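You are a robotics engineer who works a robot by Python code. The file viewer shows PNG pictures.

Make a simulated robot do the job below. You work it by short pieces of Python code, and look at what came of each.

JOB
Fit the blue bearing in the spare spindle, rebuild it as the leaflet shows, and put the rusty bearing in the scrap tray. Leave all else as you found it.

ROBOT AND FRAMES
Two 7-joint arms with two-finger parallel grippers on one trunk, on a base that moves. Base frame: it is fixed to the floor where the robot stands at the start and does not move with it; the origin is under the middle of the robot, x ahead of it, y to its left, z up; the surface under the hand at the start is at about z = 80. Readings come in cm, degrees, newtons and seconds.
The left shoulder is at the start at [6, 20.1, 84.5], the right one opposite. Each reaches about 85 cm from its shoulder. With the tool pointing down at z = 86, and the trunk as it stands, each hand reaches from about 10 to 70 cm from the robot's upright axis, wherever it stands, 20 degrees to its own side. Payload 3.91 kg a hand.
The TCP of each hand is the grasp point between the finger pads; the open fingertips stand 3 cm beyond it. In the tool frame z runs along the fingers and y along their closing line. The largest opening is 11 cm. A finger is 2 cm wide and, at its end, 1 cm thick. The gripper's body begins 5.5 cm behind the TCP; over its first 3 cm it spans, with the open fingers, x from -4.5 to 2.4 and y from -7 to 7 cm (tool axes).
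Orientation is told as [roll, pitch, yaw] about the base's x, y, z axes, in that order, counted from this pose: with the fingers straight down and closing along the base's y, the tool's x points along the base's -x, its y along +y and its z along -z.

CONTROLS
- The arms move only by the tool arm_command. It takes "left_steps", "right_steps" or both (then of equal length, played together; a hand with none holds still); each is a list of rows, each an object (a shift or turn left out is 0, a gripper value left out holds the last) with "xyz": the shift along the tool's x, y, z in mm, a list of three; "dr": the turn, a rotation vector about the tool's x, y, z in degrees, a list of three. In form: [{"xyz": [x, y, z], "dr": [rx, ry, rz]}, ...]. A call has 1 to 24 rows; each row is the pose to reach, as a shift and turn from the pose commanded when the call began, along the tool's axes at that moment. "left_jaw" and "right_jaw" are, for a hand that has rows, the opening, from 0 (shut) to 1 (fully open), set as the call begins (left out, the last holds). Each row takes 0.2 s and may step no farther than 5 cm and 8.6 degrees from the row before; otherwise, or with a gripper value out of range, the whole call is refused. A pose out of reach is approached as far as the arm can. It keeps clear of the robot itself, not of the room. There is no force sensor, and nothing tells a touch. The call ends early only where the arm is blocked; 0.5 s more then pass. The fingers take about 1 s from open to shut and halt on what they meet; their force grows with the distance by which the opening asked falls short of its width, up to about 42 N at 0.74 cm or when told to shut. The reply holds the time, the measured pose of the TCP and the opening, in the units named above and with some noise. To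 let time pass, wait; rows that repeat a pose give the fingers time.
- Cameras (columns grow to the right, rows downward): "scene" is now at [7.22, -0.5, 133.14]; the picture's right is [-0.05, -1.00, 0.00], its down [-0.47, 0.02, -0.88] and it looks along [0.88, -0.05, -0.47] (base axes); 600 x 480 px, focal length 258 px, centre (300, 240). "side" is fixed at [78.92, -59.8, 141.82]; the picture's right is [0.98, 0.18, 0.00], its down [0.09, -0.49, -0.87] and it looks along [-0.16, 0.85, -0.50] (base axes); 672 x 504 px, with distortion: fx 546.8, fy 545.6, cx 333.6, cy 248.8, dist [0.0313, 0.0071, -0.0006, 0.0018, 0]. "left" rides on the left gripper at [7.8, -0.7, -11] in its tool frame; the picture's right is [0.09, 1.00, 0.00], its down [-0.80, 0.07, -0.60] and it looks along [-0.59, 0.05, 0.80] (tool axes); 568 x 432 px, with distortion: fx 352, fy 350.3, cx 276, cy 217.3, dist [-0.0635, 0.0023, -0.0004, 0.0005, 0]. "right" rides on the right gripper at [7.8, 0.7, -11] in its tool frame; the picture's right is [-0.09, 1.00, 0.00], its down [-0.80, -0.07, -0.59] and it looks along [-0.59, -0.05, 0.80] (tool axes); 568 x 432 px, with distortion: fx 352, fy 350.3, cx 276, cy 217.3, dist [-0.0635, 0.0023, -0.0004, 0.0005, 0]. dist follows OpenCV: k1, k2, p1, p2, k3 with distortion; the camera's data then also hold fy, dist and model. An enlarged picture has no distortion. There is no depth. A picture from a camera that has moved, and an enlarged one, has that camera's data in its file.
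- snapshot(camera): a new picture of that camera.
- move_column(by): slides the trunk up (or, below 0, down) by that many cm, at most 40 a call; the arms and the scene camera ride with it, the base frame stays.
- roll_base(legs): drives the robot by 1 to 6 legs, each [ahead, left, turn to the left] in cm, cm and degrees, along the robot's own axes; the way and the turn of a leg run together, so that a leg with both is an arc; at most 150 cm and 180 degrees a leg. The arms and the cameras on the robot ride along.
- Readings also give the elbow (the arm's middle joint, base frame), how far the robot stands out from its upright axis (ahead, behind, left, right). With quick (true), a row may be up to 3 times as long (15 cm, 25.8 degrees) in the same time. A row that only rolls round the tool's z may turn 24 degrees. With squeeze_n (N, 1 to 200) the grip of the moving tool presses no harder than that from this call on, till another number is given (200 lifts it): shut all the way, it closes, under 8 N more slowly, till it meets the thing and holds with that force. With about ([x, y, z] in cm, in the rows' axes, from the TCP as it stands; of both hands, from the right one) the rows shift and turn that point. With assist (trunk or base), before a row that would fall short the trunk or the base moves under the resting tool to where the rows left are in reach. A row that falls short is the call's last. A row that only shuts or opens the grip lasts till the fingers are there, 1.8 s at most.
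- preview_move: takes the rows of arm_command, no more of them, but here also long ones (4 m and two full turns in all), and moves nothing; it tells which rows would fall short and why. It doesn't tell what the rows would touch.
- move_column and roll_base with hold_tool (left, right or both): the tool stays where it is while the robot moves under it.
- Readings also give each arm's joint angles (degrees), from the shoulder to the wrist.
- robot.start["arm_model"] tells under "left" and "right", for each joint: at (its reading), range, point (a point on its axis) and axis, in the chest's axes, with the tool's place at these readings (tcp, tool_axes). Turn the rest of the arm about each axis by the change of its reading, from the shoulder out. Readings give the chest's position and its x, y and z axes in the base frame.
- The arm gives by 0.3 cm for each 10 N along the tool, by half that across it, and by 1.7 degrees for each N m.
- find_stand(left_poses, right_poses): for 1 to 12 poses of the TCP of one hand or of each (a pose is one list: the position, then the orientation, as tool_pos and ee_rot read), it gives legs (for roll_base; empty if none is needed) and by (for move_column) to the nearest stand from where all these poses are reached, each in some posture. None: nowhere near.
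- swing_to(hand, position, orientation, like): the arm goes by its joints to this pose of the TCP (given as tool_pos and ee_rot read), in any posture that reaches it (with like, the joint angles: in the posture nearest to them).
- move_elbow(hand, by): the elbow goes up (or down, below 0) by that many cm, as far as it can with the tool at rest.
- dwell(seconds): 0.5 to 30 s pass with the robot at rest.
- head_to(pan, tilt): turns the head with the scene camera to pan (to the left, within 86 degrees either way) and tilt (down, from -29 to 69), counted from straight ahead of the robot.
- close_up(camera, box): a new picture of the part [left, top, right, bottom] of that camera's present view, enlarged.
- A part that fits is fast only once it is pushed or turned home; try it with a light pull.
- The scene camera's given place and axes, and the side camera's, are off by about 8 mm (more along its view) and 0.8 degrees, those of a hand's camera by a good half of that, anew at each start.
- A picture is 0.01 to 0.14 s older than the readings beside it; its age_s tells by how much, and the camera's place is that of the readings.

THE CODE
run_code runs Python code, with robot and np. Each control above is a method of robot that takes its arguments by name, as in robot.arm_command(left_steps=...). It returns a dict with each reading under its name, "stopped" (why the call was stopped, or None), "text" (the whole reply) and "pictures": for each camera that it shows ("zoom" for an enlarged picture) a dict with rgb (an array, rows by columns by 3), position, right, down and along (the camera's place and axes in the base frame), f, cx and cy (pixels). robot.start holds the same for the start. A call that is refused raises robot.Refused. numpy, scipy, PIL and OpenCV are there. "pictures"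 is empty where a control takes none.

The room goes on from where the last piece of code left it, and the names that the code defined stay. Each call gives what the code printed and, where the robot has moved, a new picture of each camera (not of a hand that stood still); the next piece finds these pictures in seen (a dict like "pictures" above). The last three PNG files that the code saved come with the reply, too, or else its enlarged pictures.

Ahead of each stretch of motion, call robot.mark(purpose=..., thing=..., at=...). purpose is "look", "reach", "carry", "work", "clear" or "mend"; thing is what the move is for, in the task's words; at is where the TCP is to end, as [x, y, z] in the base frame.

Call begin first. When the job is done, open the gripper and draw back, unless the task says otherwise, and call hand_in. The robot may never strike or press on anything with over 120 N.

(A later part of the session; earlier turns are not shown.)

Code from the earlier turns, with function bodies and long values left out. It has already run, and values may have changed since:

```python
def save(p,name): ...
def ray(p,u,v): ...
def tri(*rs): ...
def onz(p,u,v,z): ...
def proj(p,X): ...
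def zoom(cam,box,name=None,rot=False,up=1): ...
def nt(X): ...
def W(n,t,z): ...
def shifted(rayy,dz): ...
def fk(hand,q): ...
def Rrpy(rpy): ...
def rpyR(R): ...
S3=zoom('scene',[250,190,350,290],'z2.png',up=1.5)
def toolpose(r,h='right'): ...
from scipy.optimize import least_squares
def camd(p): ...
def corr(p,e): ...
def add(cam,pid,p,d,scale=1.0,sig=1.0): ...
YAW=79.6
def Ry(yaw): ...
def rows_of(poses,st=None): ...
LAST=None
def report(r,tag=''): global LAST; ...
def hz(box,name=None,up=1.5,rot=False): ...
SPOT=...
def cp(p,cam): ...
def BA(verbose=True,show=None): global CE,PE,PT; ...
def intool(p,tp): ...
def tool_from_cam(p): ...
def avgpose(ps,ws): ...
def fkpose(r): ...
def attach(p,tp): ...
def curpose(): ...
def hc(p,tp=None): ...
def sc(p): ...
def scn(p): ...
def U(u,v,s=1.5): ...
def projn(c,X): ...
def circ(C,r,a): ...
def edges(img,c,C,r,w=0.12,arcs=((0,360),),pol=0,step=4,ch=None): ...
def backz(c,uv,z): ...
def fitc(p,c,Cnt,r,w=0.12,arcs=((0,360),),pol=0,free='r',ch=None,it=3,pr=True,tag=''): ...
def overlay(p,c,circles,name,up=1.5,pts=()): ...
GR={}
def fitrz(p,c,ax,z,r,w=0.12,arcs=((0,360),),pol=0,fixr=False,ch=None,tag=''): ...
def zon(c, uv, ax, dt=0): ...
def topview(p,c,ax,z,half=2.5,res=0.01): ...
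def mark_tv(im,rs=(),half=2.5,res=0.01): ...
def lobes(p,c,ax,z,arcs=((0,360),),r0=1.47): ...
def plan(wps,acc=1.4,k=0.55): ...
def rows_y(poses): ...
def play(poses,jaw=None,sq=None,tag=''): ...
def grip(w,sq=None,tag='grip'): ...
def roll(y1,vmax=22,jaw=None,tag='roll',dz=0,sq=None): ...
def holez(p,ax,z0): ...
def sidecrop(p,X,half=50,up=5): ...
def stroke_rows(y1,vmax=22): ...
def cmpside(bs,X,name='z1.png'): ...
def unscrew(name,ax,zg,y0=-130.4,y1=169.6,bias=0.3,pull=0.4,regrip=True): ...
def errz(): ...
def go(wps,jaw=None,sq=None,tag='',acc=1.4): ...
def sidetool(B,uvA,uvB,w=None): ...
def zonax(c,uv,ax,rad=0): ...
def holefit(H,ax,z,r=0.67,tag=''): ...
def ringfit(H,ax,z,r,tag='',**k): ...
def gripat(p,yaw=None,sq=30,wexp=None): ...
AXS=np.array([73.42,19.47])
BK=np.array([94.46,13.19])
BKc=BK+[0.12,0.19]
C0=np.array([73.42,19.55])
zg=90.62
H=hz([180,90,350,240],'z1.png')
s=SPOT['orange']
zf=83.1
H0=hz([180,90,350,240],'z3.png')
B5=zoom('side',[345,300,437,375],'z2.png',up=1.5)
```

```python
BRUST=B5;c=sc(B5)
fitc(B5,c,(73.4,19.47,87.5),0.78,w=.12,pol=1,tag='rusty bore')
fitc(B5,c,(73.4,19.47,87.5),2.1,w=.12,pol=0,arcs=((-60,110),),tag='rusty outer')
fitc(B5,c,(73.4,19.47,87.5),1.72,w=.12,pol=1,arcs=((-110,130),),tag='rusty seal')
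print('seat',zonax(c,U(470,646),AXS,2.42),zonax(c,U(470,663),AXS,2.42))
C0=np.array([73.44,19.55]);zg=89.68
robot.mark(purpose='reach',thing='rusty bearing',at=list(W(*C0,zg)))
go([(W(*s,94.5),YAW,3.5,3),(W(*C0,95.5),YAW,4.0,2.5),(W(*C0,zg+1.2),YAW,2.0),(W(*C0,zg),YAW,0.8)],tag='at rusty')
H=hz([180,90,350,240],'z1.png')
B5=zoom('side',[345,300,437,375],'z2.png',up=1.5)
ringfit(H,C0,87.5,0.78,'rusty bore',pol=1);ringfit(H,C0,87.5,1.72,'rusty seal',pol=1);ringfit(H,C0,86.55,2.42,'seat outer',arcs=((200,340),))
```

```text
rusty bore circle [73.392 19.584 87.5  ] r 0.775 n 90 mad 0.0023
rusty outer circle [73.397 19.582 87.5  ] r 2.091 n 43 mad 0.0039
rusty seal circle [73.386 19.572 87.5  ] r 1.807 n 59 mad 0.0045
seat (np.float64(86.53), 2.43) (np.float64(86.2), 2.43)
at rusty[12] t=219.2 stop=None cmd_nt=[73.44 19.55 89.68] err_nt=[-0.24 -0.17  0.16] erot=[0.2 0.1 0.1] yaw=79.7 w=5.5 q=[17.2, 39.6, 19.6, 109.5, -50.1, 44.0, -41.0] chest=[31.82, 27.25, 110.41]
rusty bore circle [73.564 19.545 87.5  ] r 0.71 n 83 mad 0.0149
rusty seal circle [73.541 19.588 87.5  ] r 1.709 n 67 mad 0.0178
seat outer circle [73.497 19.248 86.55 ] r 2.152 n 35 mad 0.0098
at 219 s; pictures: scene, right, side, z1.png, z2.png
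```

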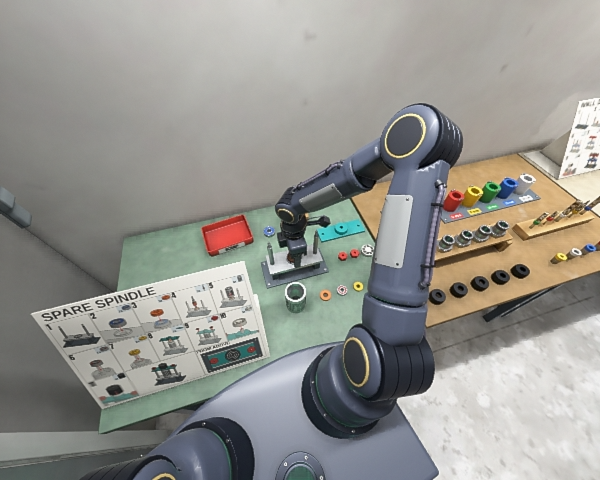

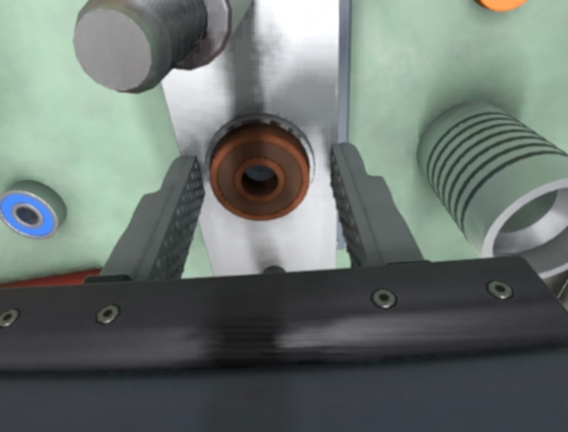

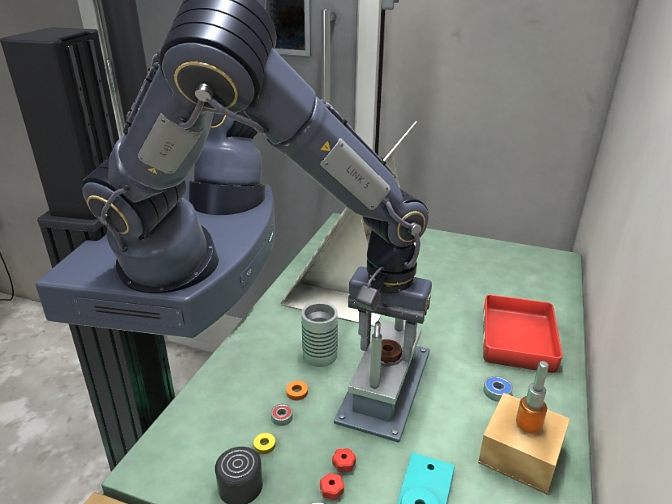

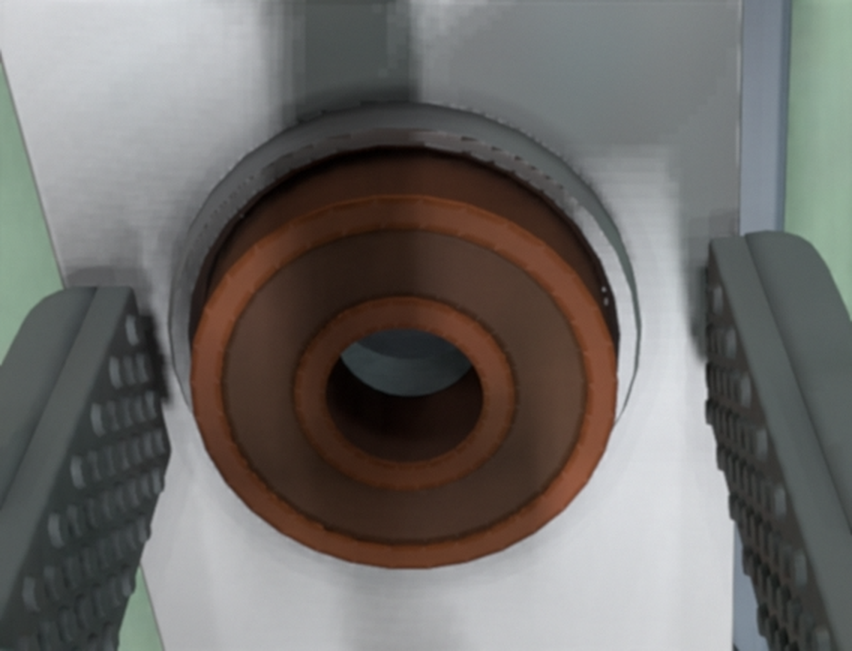

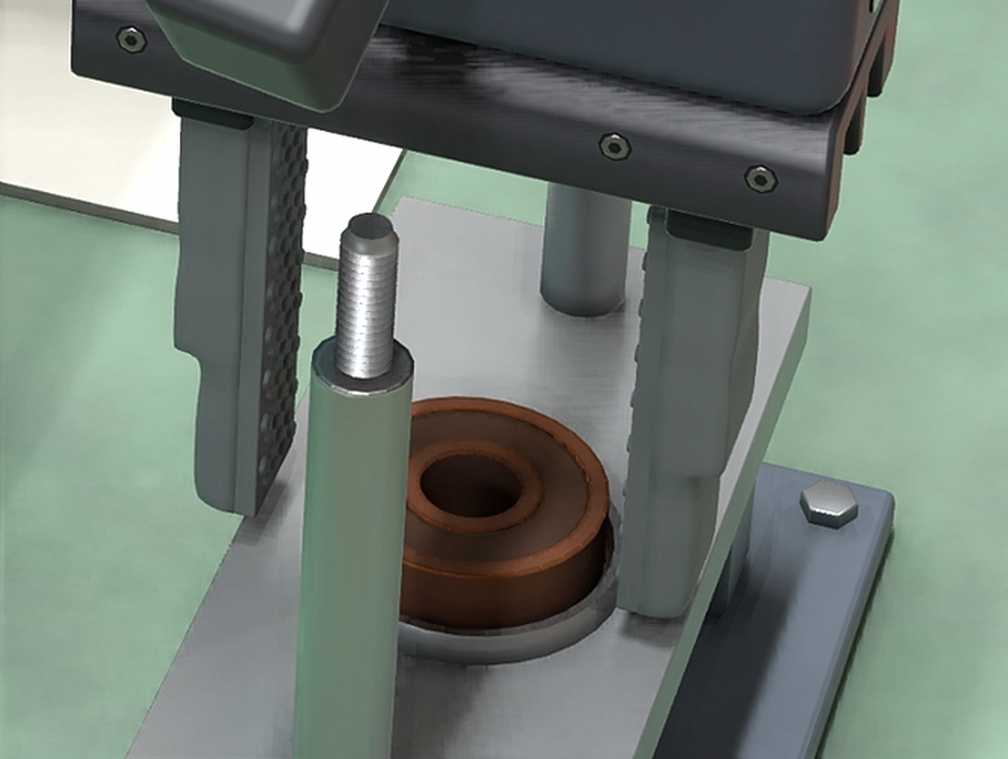

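```python
x=sidetool(B5,(256,516),(617,608))
a,_=ringfit(H,(73.65,19.65),87.55,0.78,'rusty bore',pol=1,w=.15);ringfit(H,(73.65,19.65),87.55,1.8,'rusty seal',pol=1,w=.15)
C0=np.array([73.62,19.60]);zg=89.74
gripat(W(*C0,zg),sq=30,wexp=4.2)
H0=hz([180,90,350,240]);ringfit(H0,C0,87.55,0.78,'rusty bore',pol=1,w=.15)
assert 3.9<LAST['right_grip_width']<4.35
robot.mark(purpose='carry',thing='rusty bearing',at=list(W(91,37.5,83.8)))
go([(W(*C0,zg+1.6),YAW,0.45)],tag='lift')
H=hz([180,90,350,240],'z1.png');ringfit(H,C0,87.55+1.6,0.78,'rusty bore',pol=1,w=.15)
B5=zoom('side',[345,300,437,375],'z2.png',up=1.5)
Ty=zoom('side',[470,280,580,380],'z3.png',up=1.5)
```

```text
side: tool dn,dz(+0.72*dt) [-0.276 -0.067] [-0.2  0.8  0.2 -0.8]
rusty bore circle [73.67  19.605 87.55 ] r 0.774 n 90 mad 0.0063
rusty seal circle [73.664 19.631 87.55 ] r 1.797 n 90 mad 0.009
grip[4] t=220.7 stop=None cmd_nt=[73.62 19.6  89.74] err_nt=[-0.24 -0.26  0.24] erot=[ 0.1 -0.2  0.1] yaw=79.7 w=4.14 q=[17.1, 39.8, 19.6, 109.0, -50.1, 44.1, -41.2] chest=[31.82, 27.26, 110.41]
rusty bore circle [73.622 19.592 87.55 ] r 0.766 n 90 mad 0.0059
lift[4] t=221.9 stop=None cmd_nt=[73.62 19.6  91.34] err_nt=[-0.01 -0.06  0.01] erot=[0.1 0.  0.2] yaw=79.8 w=4.12 q=[17.1, 38.0, 20.8, 108.4, -48.0, 46.4, -42.5] chest=[31.82, 27.25, 110.41]
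rusty bore circle [73.616 19.571 89.15 ] r 0.782 n 90 mad 0.0064
at 222 s; pictures: scene, right, side, z1.png, z2.png, z3.png
```

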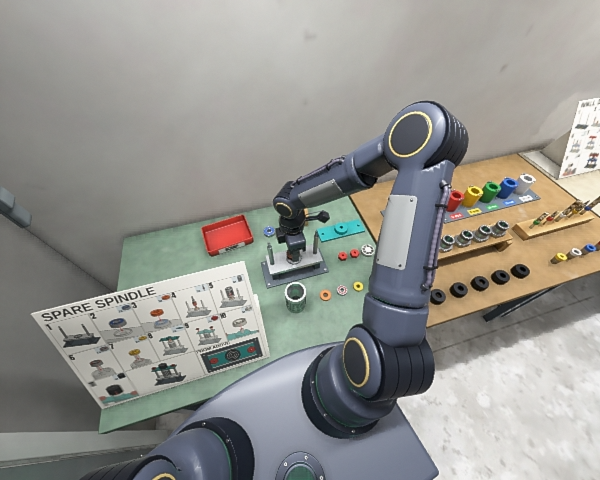

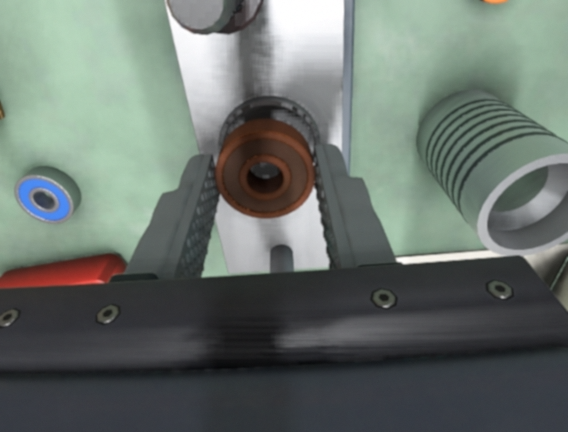

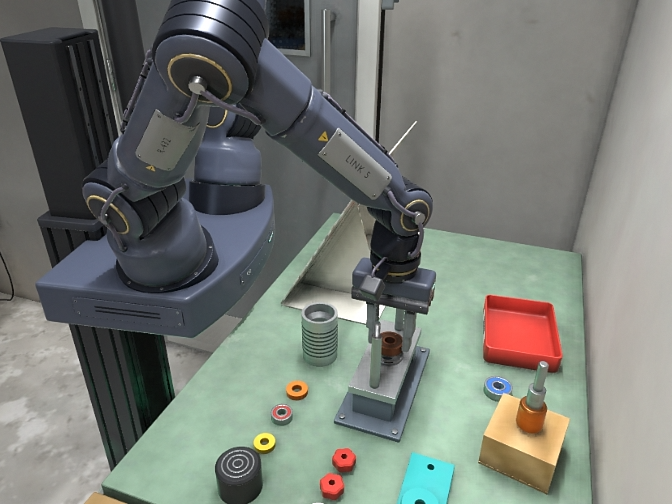

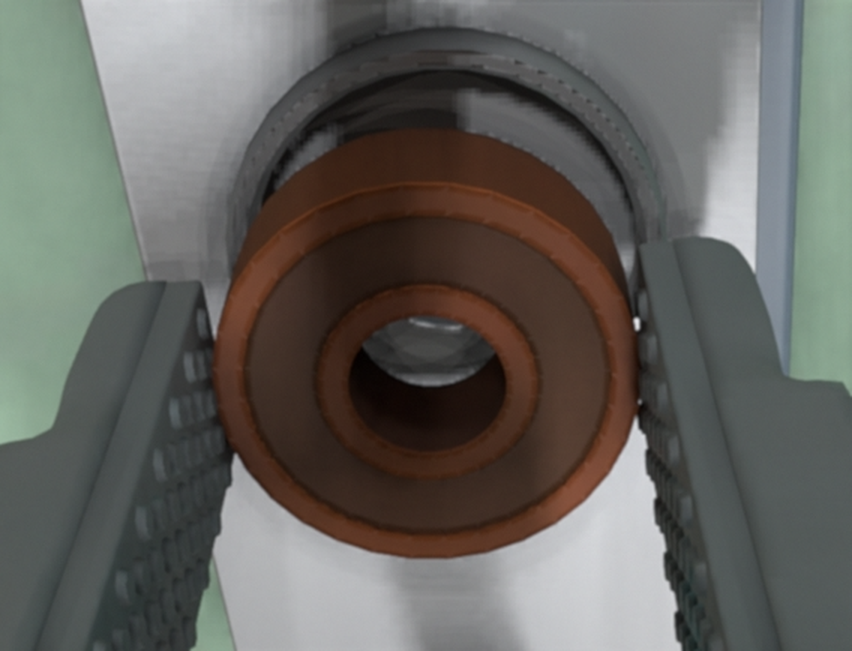

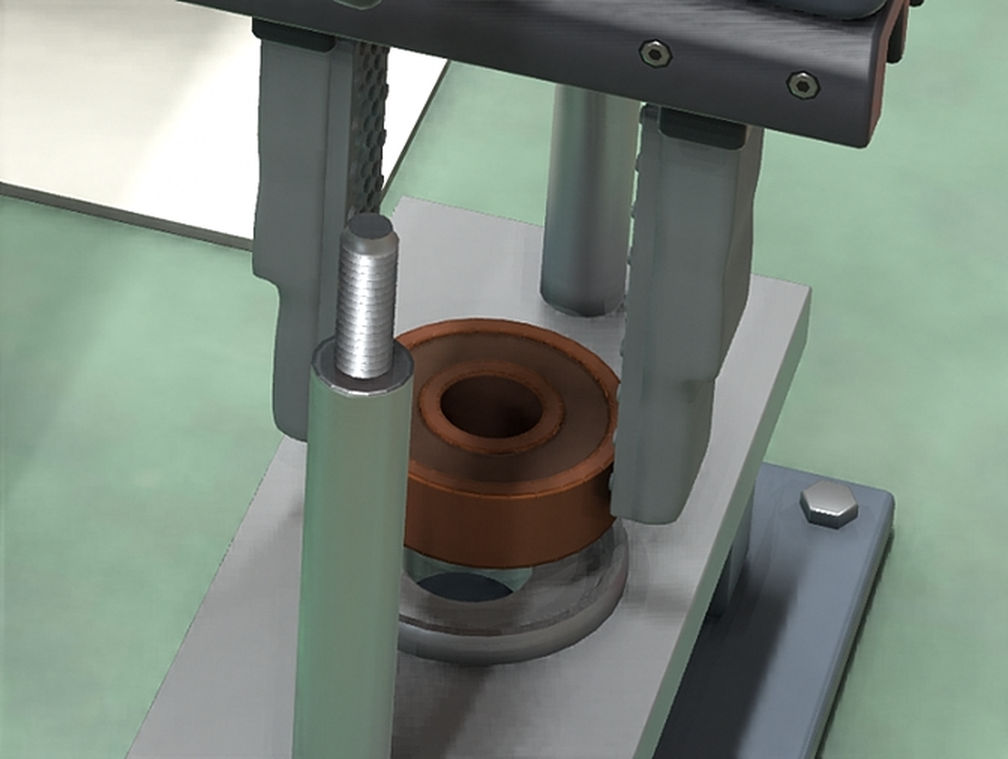

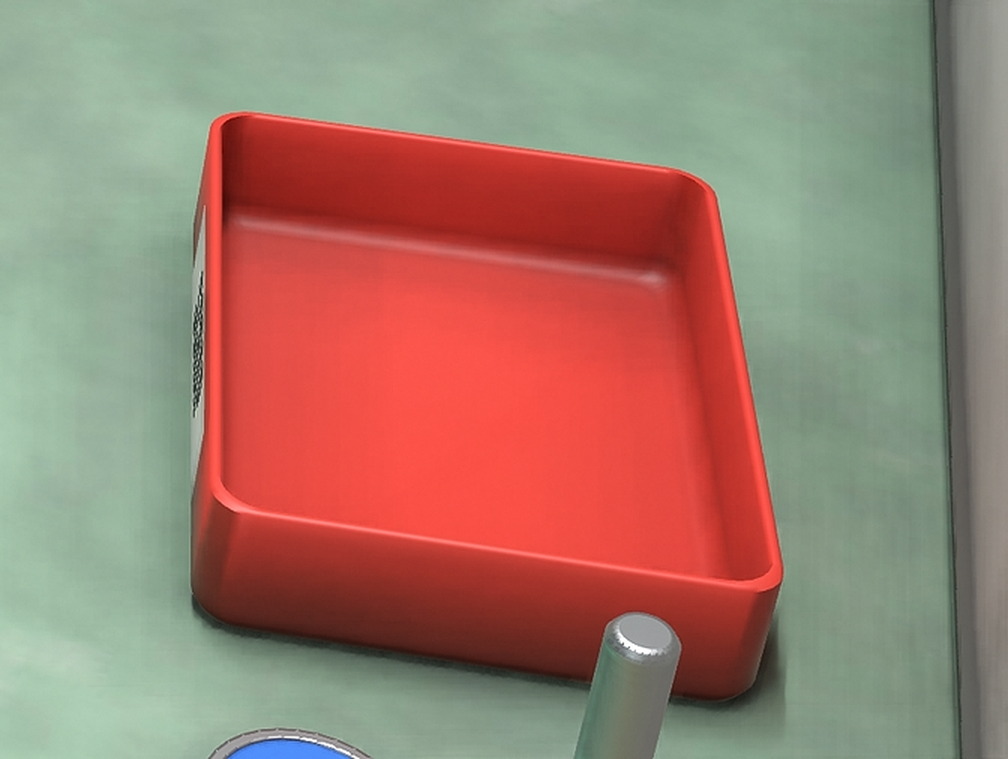

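```python
c=sc(Ty)
cs=[nt(onz(c,*U(*uv),83.35)) for uv in [(213,108),(712,172),(784,596),(209,507)]]
print(np.array(cs),np.mean(cs,0))
print('rim z', zon(c,U(500,549),(0,0),0)[:0], tri(ray(c,*U(209,507)),ray(scn(S3),*U(112,345)))[0].round(2))
print('shaft top in block');fitc(Ty,c,(94.5,13.2,96.3),0.46,w=.2,tag='')
TR=np.mean(cs,0)[:2]-[0,1.0]
wp=[(W(*C0,96),YAW,2.5,2.0),(W(86,21,96),YAW,4.0,4),(W(*TR,93),YAW,4.0,4),(W(*TR,84.6),YAW,2.5,0),(W(*TR,83.9),YAW,0.4)]
ps=plan(wp);print(len(ps),robot.preview_move(right_steps=rows_y(ps[:24]))['text'])
```

```text
[[85.326 46.315 83.35 ]
 [97.11  47.912 83.35 ]
 [98.996 32.003 83.35 ]
 [87.201 30.572 83.35 ]] [92.158 39.2   83.35 ]
rim z [] [91.25 14.35 83.29]
shaft top in block
 circle [94.536 13.348 96.3  ] r 0.503 n 90 mad 0.0119
16 every row is in reach
at 222 s; pictures: scene, side
```

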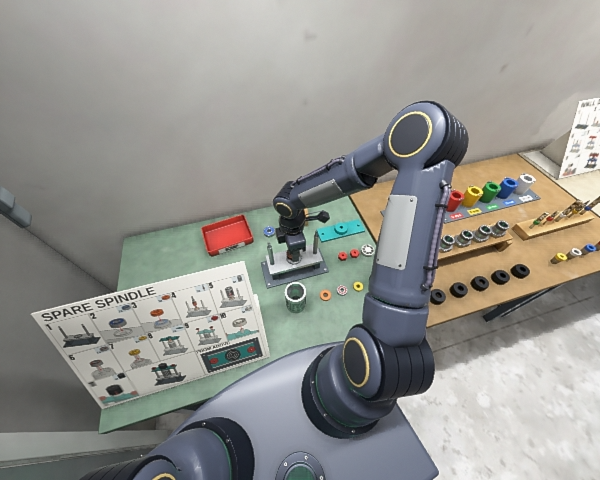

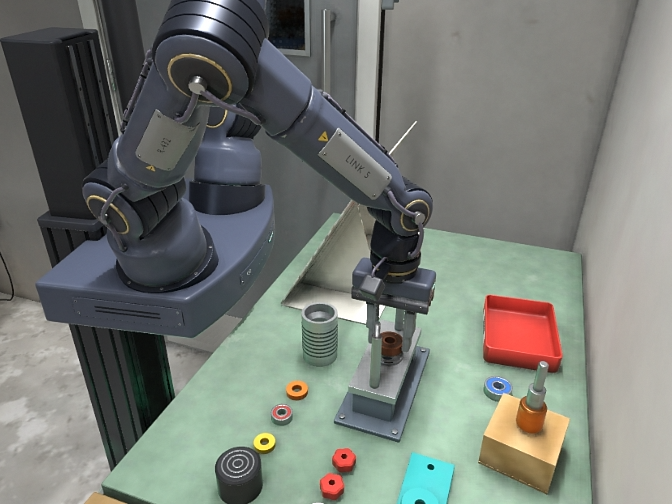

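```python
TR=np.array([92.2,37.3]);zf=83.85
go([(W(*C0,96),YAW,2.5,2.0),(W(86,21,96),YAW,4.0,4),(W(*TR,93),YAW,4.0,4),(W(*TR,zf+0.7),YAW,2.5,0),(W(*TR,zf),YAW,0.4)],tag='in tray')
H0=hz([180,90,350,240]);ringfit(H0,TR,zf-2.19,1.8,'rusty held',pol=1,w=.15)
robot.mark(purpose='clear',thing='rusty bearing',at=list(W(*TR,89)))
grip(5.6,tag='open')
H0=hz([180,90,350,240],'z3.png');ringfit(H0,TR,zf-2.19,1.8,'rusty free',pol=1,w=.15)
BB=np.array([90.22,24.42]);zg=83.6
robot.mark(purpose='reach',thing='blue bearing',at=list(W(*BB,zg)))
go([(W(*TR,90),YAW,3.0,2.5),(W(*BB,90),YAW,3.5,3),(W(*BB,zg+1),YAW,2.0),(W(*BB,zg),YAW,0.8)],tag='at blue')
H=hz([180,90,350,240],'z1.png')
B6=zoom('side',[465,340,555,415],'z2.png',up=1.5)
ringfit(H,BB,81.4,1.72,'blue seal',pol=-1,ch=[-1,0,1],w=.25)
```

```text
in tray[16] t=225.6 stop=None cmd_nt=[92.2  37.3  83.85] err_nt=[0.02 0.08 0.27] erot=[ 0.  -0.1  0.2] yaw=79.8 w=4.12 q=[-2.9, 81.1, 20.4, 40.3, -43.6, 68.6, -53.0] chest=[31.98, 27.29, 110.45]
rusty held circle [92.182 37.29  81.66 ] r 1.812 n 90 mad 0.0101
open[1] t=226.1 stop=None cmd_nt=[92.2  37.3  83.85] err_nt=[-0.12  0.01  0.1 ] erot=[0.  0.  0.2] yaw=79.8 w=5.63 q=[-2.9, 81.2, 20.4, 40.3, -43.6, 68.6, -53.0] chest=[31.99, 27.29, 110.43]
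rusty free circle [92.236 37.35  81.66 ] r 1.826 n 90 mad 0.0115
at blue[11] t=228.6 stop=None cmd_nt=[90.22 24.42 83.6 ] err_nt=[ 0.04 -0.01  0.  ] erot=[0.  0.  0.2] yaw=79.8 w=5.63 q=[11.1, 67.5, 19.0, 62.6, -45.2, 58.8, -56.5] chest=[31.91, 27.19, 110.21]
blue seal circle [90.182 24.421 81.4  ] r 1.771 n 90 mad 0.0038
at 229 s; pictures: scene, right, side, z3.png, z1.png, z2.png
```

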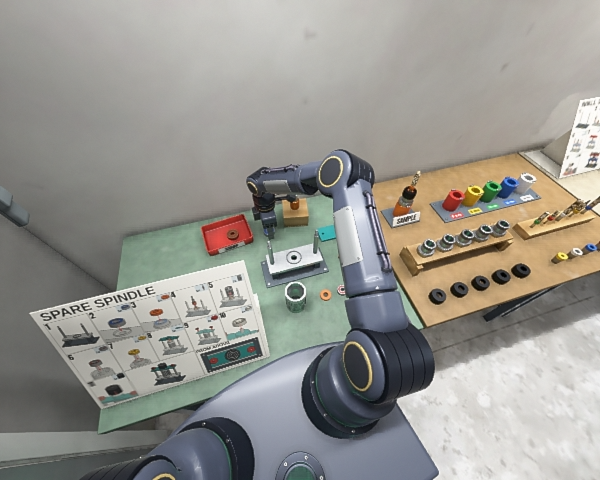

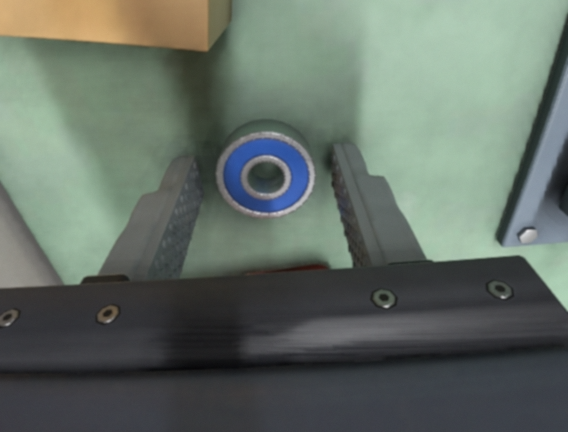

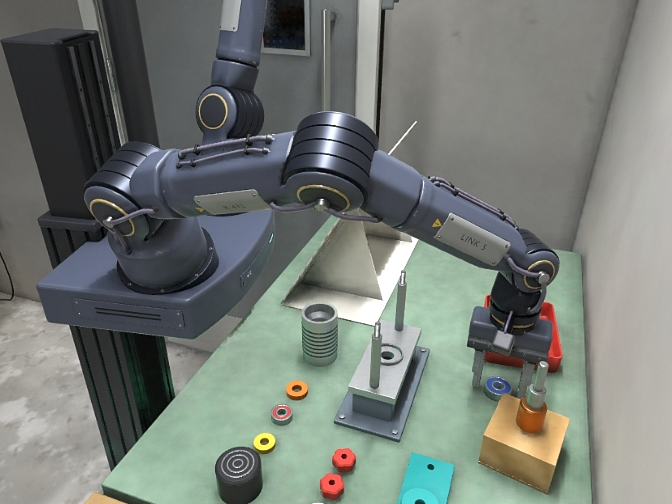

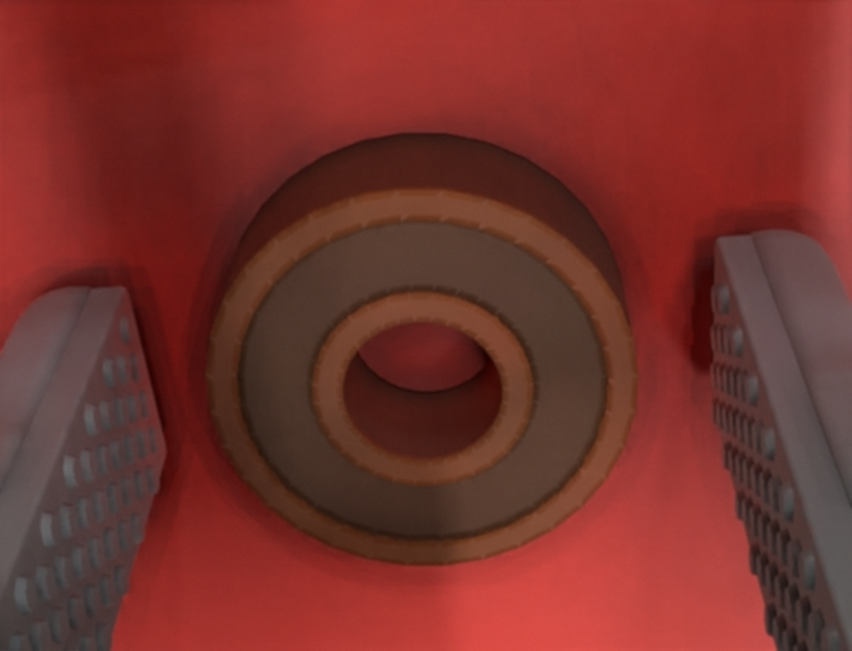

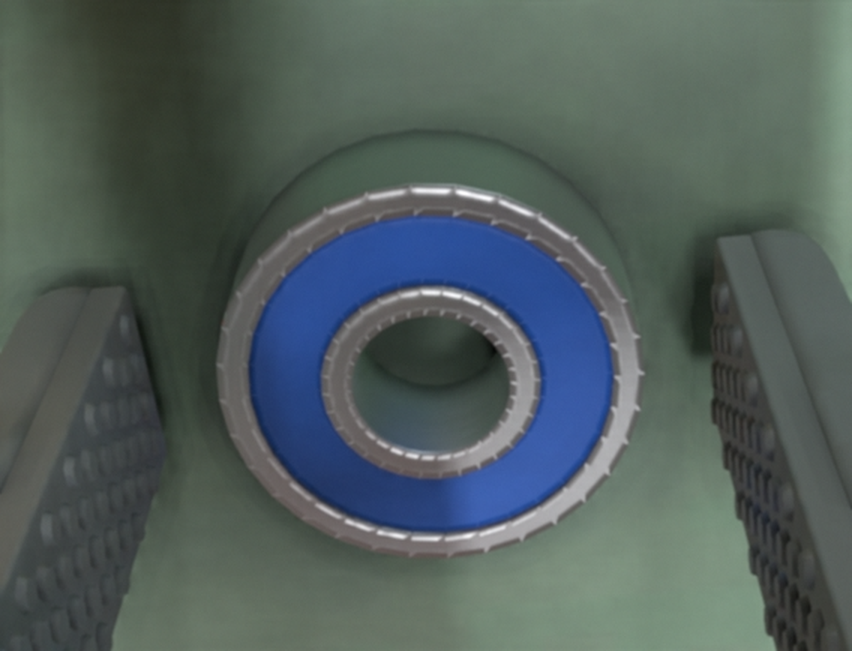

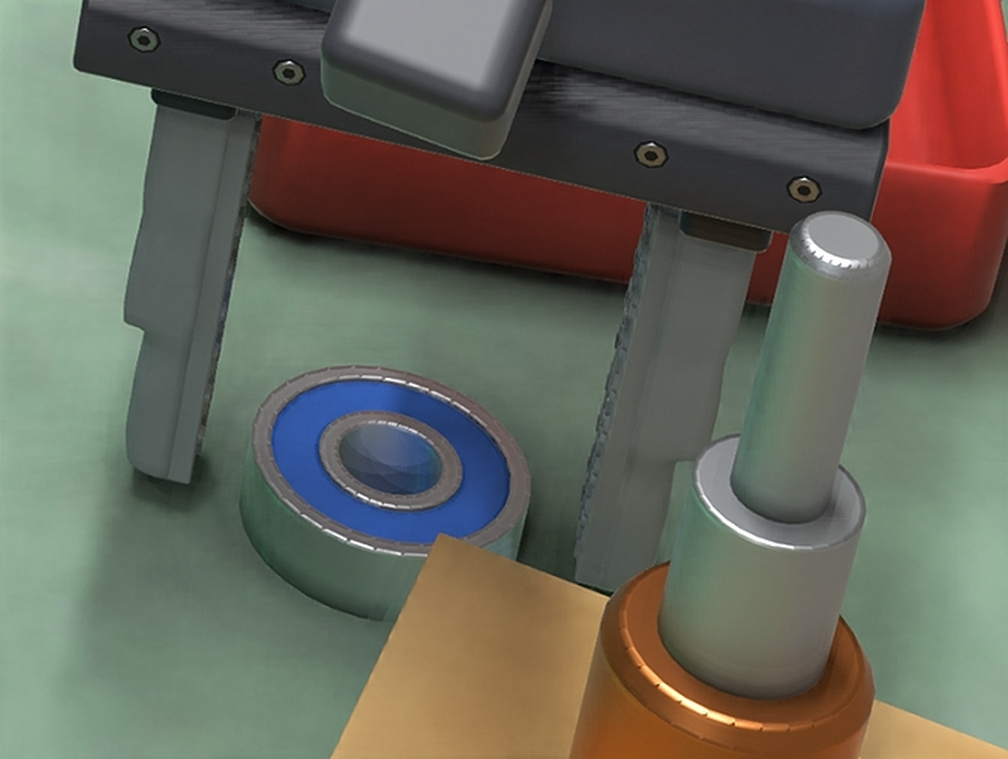

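```python
Bseat=zoom('side',[345,300,437,375],'z3.png',up=1.5)
grip(0,sq=32)
Hb0=hz([180,90,350,240]);ringfit(Hb0,BB,81.4,1.77,'blue held',pol=-1,ch=[-1,0,1],w=.2)
assert 3.9<LAST['right_grip_width']<4.35
C0=np.array([73.42,19.56])
robot.mark(purpose='carry',thing='blue bearing',at=list(W(*C0,89.7)))
go([(W(*BB,94),YAW,3.0,3.5),(W(*C0,95),YAW,4.0,2.5),(W(*C0,90.8),YAW,1.3)],tag='over seat')
H=hz([180,70,350,230],'z1.png')
B5=zoom('side',[345,300,437,375],'z2.png',up=1.5)
bl,_=ringfit(H,C0,90.8-2.2,1.77,'blue held',pol=-1,ch=[-1,0,1],w=.2)
fitc(B5,sc(B5),(73.42,19.5,88.6),1.75,pol=-1,ch=[-1,0,1],w=.25,arcs=((-110,130),),tag='side blue')
```

```text
grip[1] t=229.9 stop=None cmd_nt=[90.22 24.42 83.6 ] err_nt=[ 0.03 -0.07  0.04] erot=[-0.   0.1  0. ] yaw=79.6 w=4.0 q=[11.0, 67.5, 18.9, 62.5, -45.1, 59.0, -56.4] chest=[31.91, 27.19, 110.2]
blue held circle [90.219 24.461 81.4  ] r 1.785 n 90 mad 0.0032
over seat[12] t=232.7 stop=None cmd_nt=[73.42 19.56 90.8 ] err_nt=[ 0.11 -0.12  0.1 ] erot=[0.  0.  0.1] yaw=79.7 w=4.0 q=[17.3, 38.4, 20.5, 108.9, -48.7, 45.9, -42.2] chest=[31.93, 27.24, 110.34]
blue held circle [73.418 19.6   88.6  ] r 1.784 n 90 mad 0.0054
side blue circle [73.36  19.297 88.6  ] r 1.744 n 60 mad 0.0061
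at 233 s; pictures: scene, right, side, z3.png, z1.png, z2.png
```

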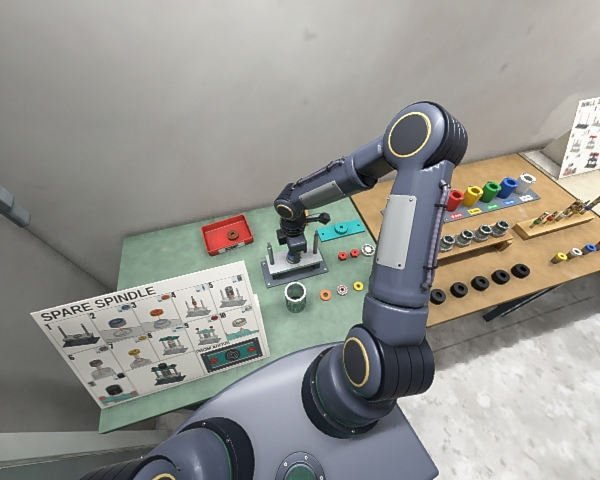

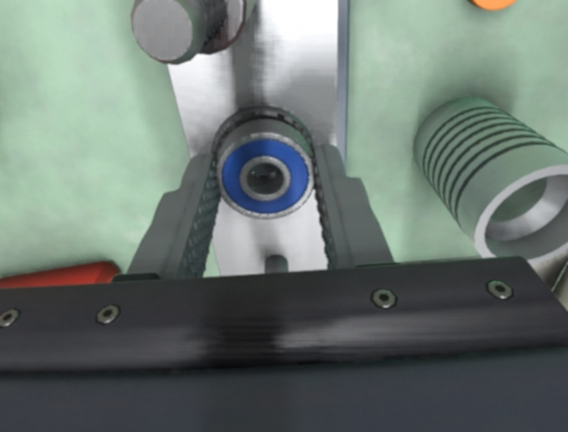

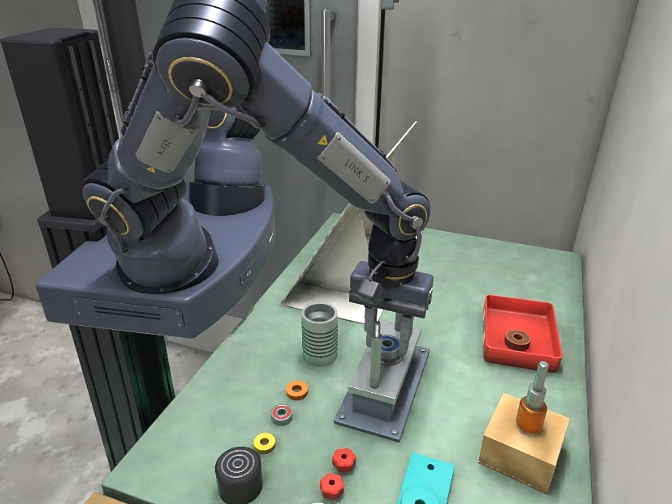

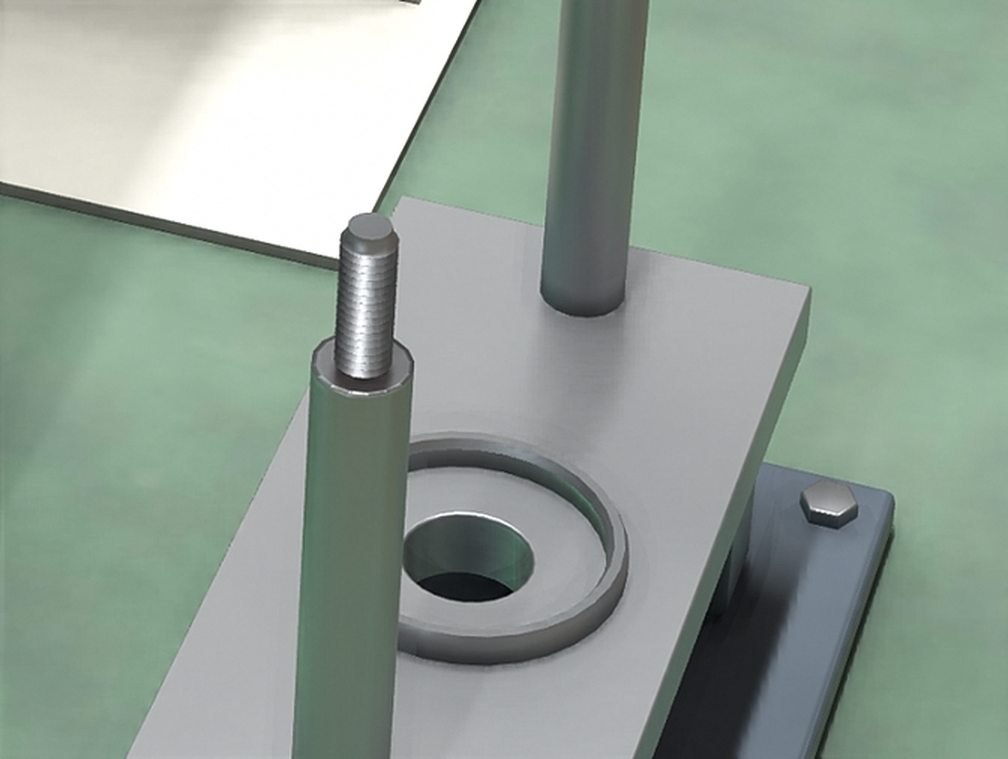

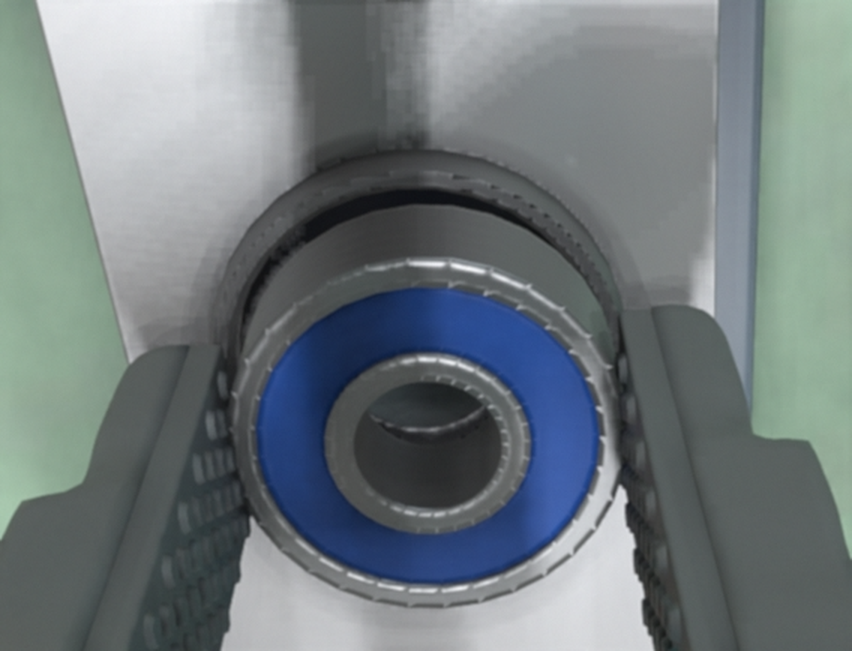

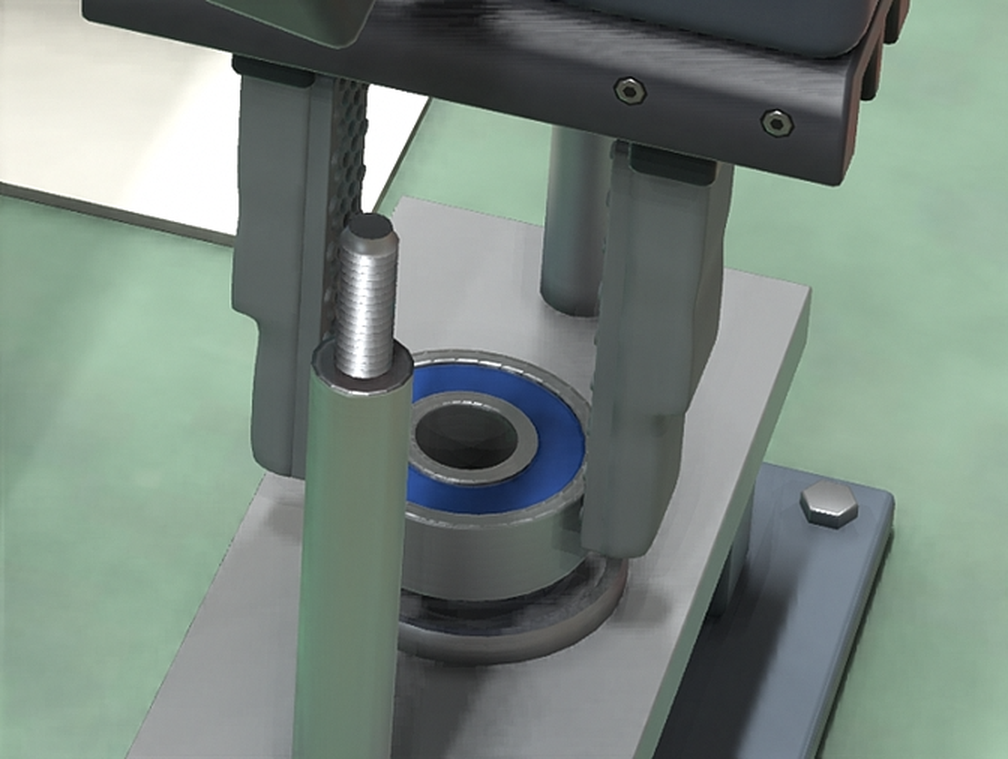

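```python
cs_=sc(Bseat)
seatS,_=fitc(Bseat,cs_,(73.41,19.5,86.15),1.0,w=.15,pol=1,tag='seat hole')
fitrz(Bseat,cs_,seatS[:2],86.15,2.45,w=.1,arcs=((-110,0),),pol=1,tag='ring bottom')
fitc(Bseat,cs_,(73.41,19.5,86.15),2.45,w=.1,pol=1,arcs=((-110,0),),tag='ring bottom')
ch=hc(H)
seatH,rr=fitc(H,ch,(73.45,19.55,86.15),2.45,w=.12,pol=1,arcs=((205,335),),tag='hand ring bottom')
seatH2,_=fitc(H,ch,(73.45,19.55,86.15),2.45,w=.12,pol=1,arcs=((205,335),),free=None,tag='hand ring bottom')
overlay(H,ch,[(seatH2,2.45),(bl,1.784)],'z1.png')
def rel2(cH,heldH,tgtH,cS,heldS,tgtS):
    # held/tgt: nt centres fitted at assumed heights; move the held one along each ray till both cameras agree
    def at(c,P,z):
        X=W(*P);d=X-c['position'];return nt(c['position']+d*(z-c['position'][2])/d[2])
    f=lambda z:(at(cH,heldH,z)-tgtH)[:2]
    g=lambda z:(at(cS,heldS,z)-tgtS)[:2]
    z=least_squares(lambda x:[f(x[0])[1]-g(x[0])[1]],[heldS[2]]).x[0]
    print('held z',round(z,3),'offset hand',f(z),'side',g(z));return (f(z)+g(z))/2,z
blS,_=fitc(B5,sc(B5),(73.42,19.5,88.6),1.75,pol=-1,ch=[-1,0,1],w=.25,arcs=((-110,130),),tag='side blue')
rel2(ch,bl,seatH2,sc(B5),blS,seatS)
```

```text
seat hole circle [73.44 19.48 86.15] r 1.013 n 90 mad 0.0045
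ring bottom z 86.157 r 2.422 n 27 mad 0.0024
ring bottom circle [73.412 19.511 86.15 ] r 2.453 n 27 mad 0.0032
hand ring bottom circle [73.383 19.376 86.15 ] r 2.283 n 32 mad 0.012
hand ring bottom circle [73.403 19.548 86.15 ] r 2.45 n 33 mad 0.0153
side blue circle [73.36  19.297 88.6  ] r 1.744 n 60 mad 0.0061
held z 88.221 offset hand [0.045 0.269] side [-0.187  0.269]
at 233 s; pictures: z1.png
```

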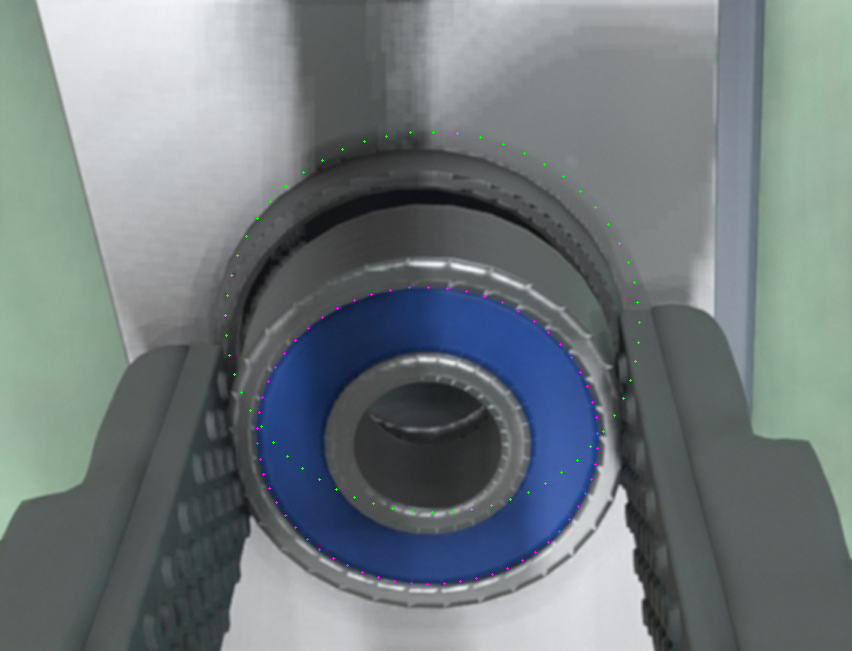

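```python
seatH2,_=fitc(H,ch,(73.52,19.76,86.15),2.42,w=.07,pol=1,arcs=((195,345),),free=None,tag='hand ring bottom')
overlay(H,ch,[(seatH2,2.42),(bl,1.784)],'z1.png')
rel2(ch,bl,seatH2,sc(B5),blS,seatS)
Hf=hz([90,0,260,100],'z2.png')
```

```text
hand ring bottom circle [73.557 19.682 86.15 ] r 2.42 n 35 mad 0.0075
held z 88.437 offset hand [-0.126  0.011] side [-0.126  0.011]
at 233 s; pictures: z1.png, z2.png
```

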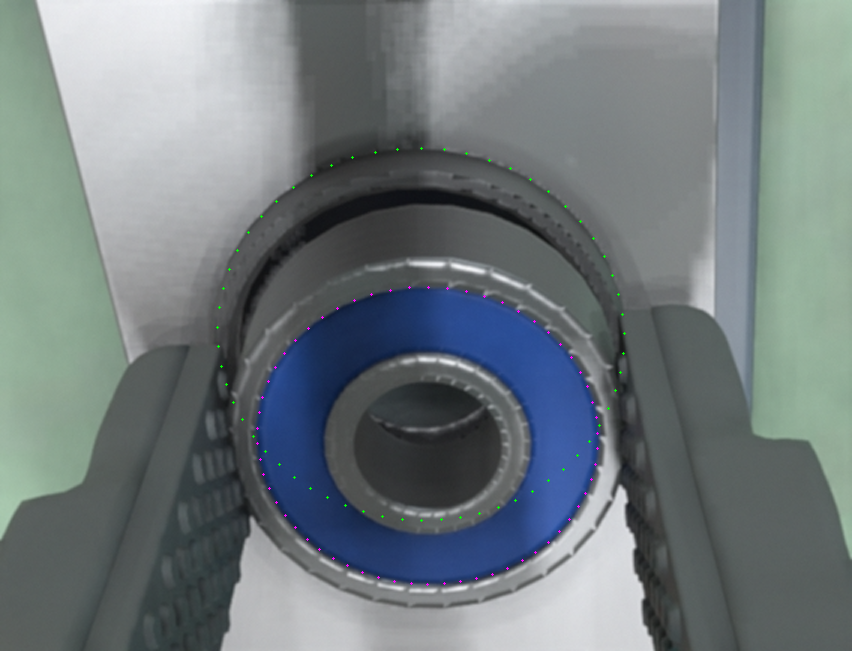

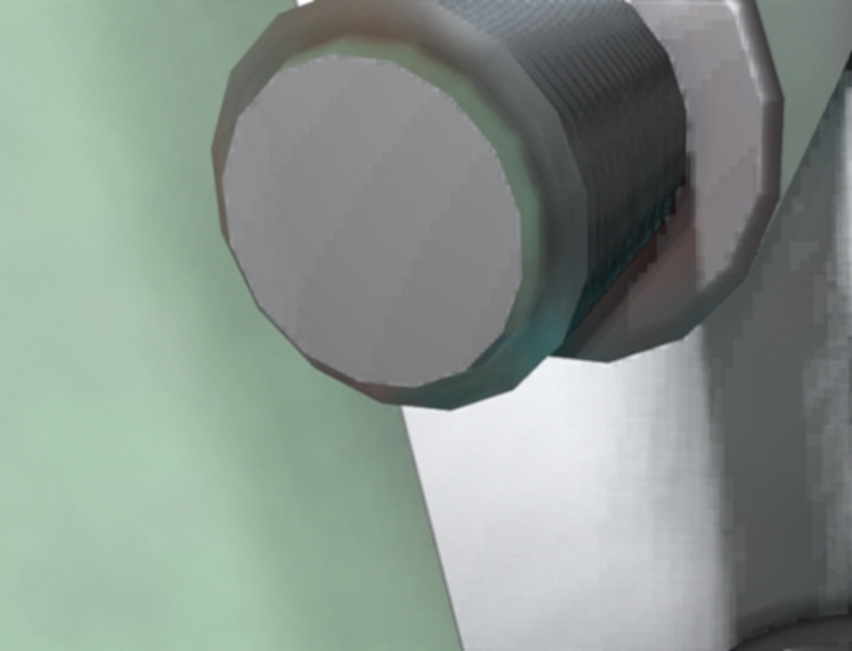

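```python
C0=np.array([73.53,19.55])
go([(W(*C0,90.55),YAW,0.25),(W(*C0,89.5),YAW,0.3)],tag='seat blue')
H=hz([180,70,350,230],'z1.png')
B5=zoom('side',[345,300,437,375],'z2.png',up=1.5)
ringfit(H,C0,89.5-2.2,1.77,'blue held',pol=-1,ch=[-1,0,1],w=.2)
fitc(B5,sc(B5),(73.42,19.5,87.55),1.75,pol=-1,ch=[-1,0,1],w=.25,arcs=((-110,130),),tag='side blue')
fitc(B5,sc(B5),(73.42,19.55,87.5),0.775,pol=1,w=.12,tag='side blue bore')
```

```text
seat blue[5] t=234.0 stop=None cmd_nt=[73.53 19.55 89.5 ] err_nt=[-0.13 -0.11  0.22] erot=[ 0.   0.1 -0.1] yaw=79.5 w=4.0 q=[17.1, 39.9, 19.6, 108.4, -49.6, 44.8, -41.6] chest=[31.65, 27.35, 110.37]
blue held circle [73.527 19.592 87.3  ] r 1.785 n 90 mad 0.0056
side blue circle [73.493 19.459 87.55 ] r 1.748 n 60 mad 0.0076
side blue bore circle [73.448 19.55  87.5  ] r 0.772 n 90 mad 0.0026
at 234 s; pictures: scene, right, side, z1.png, z2.png
```

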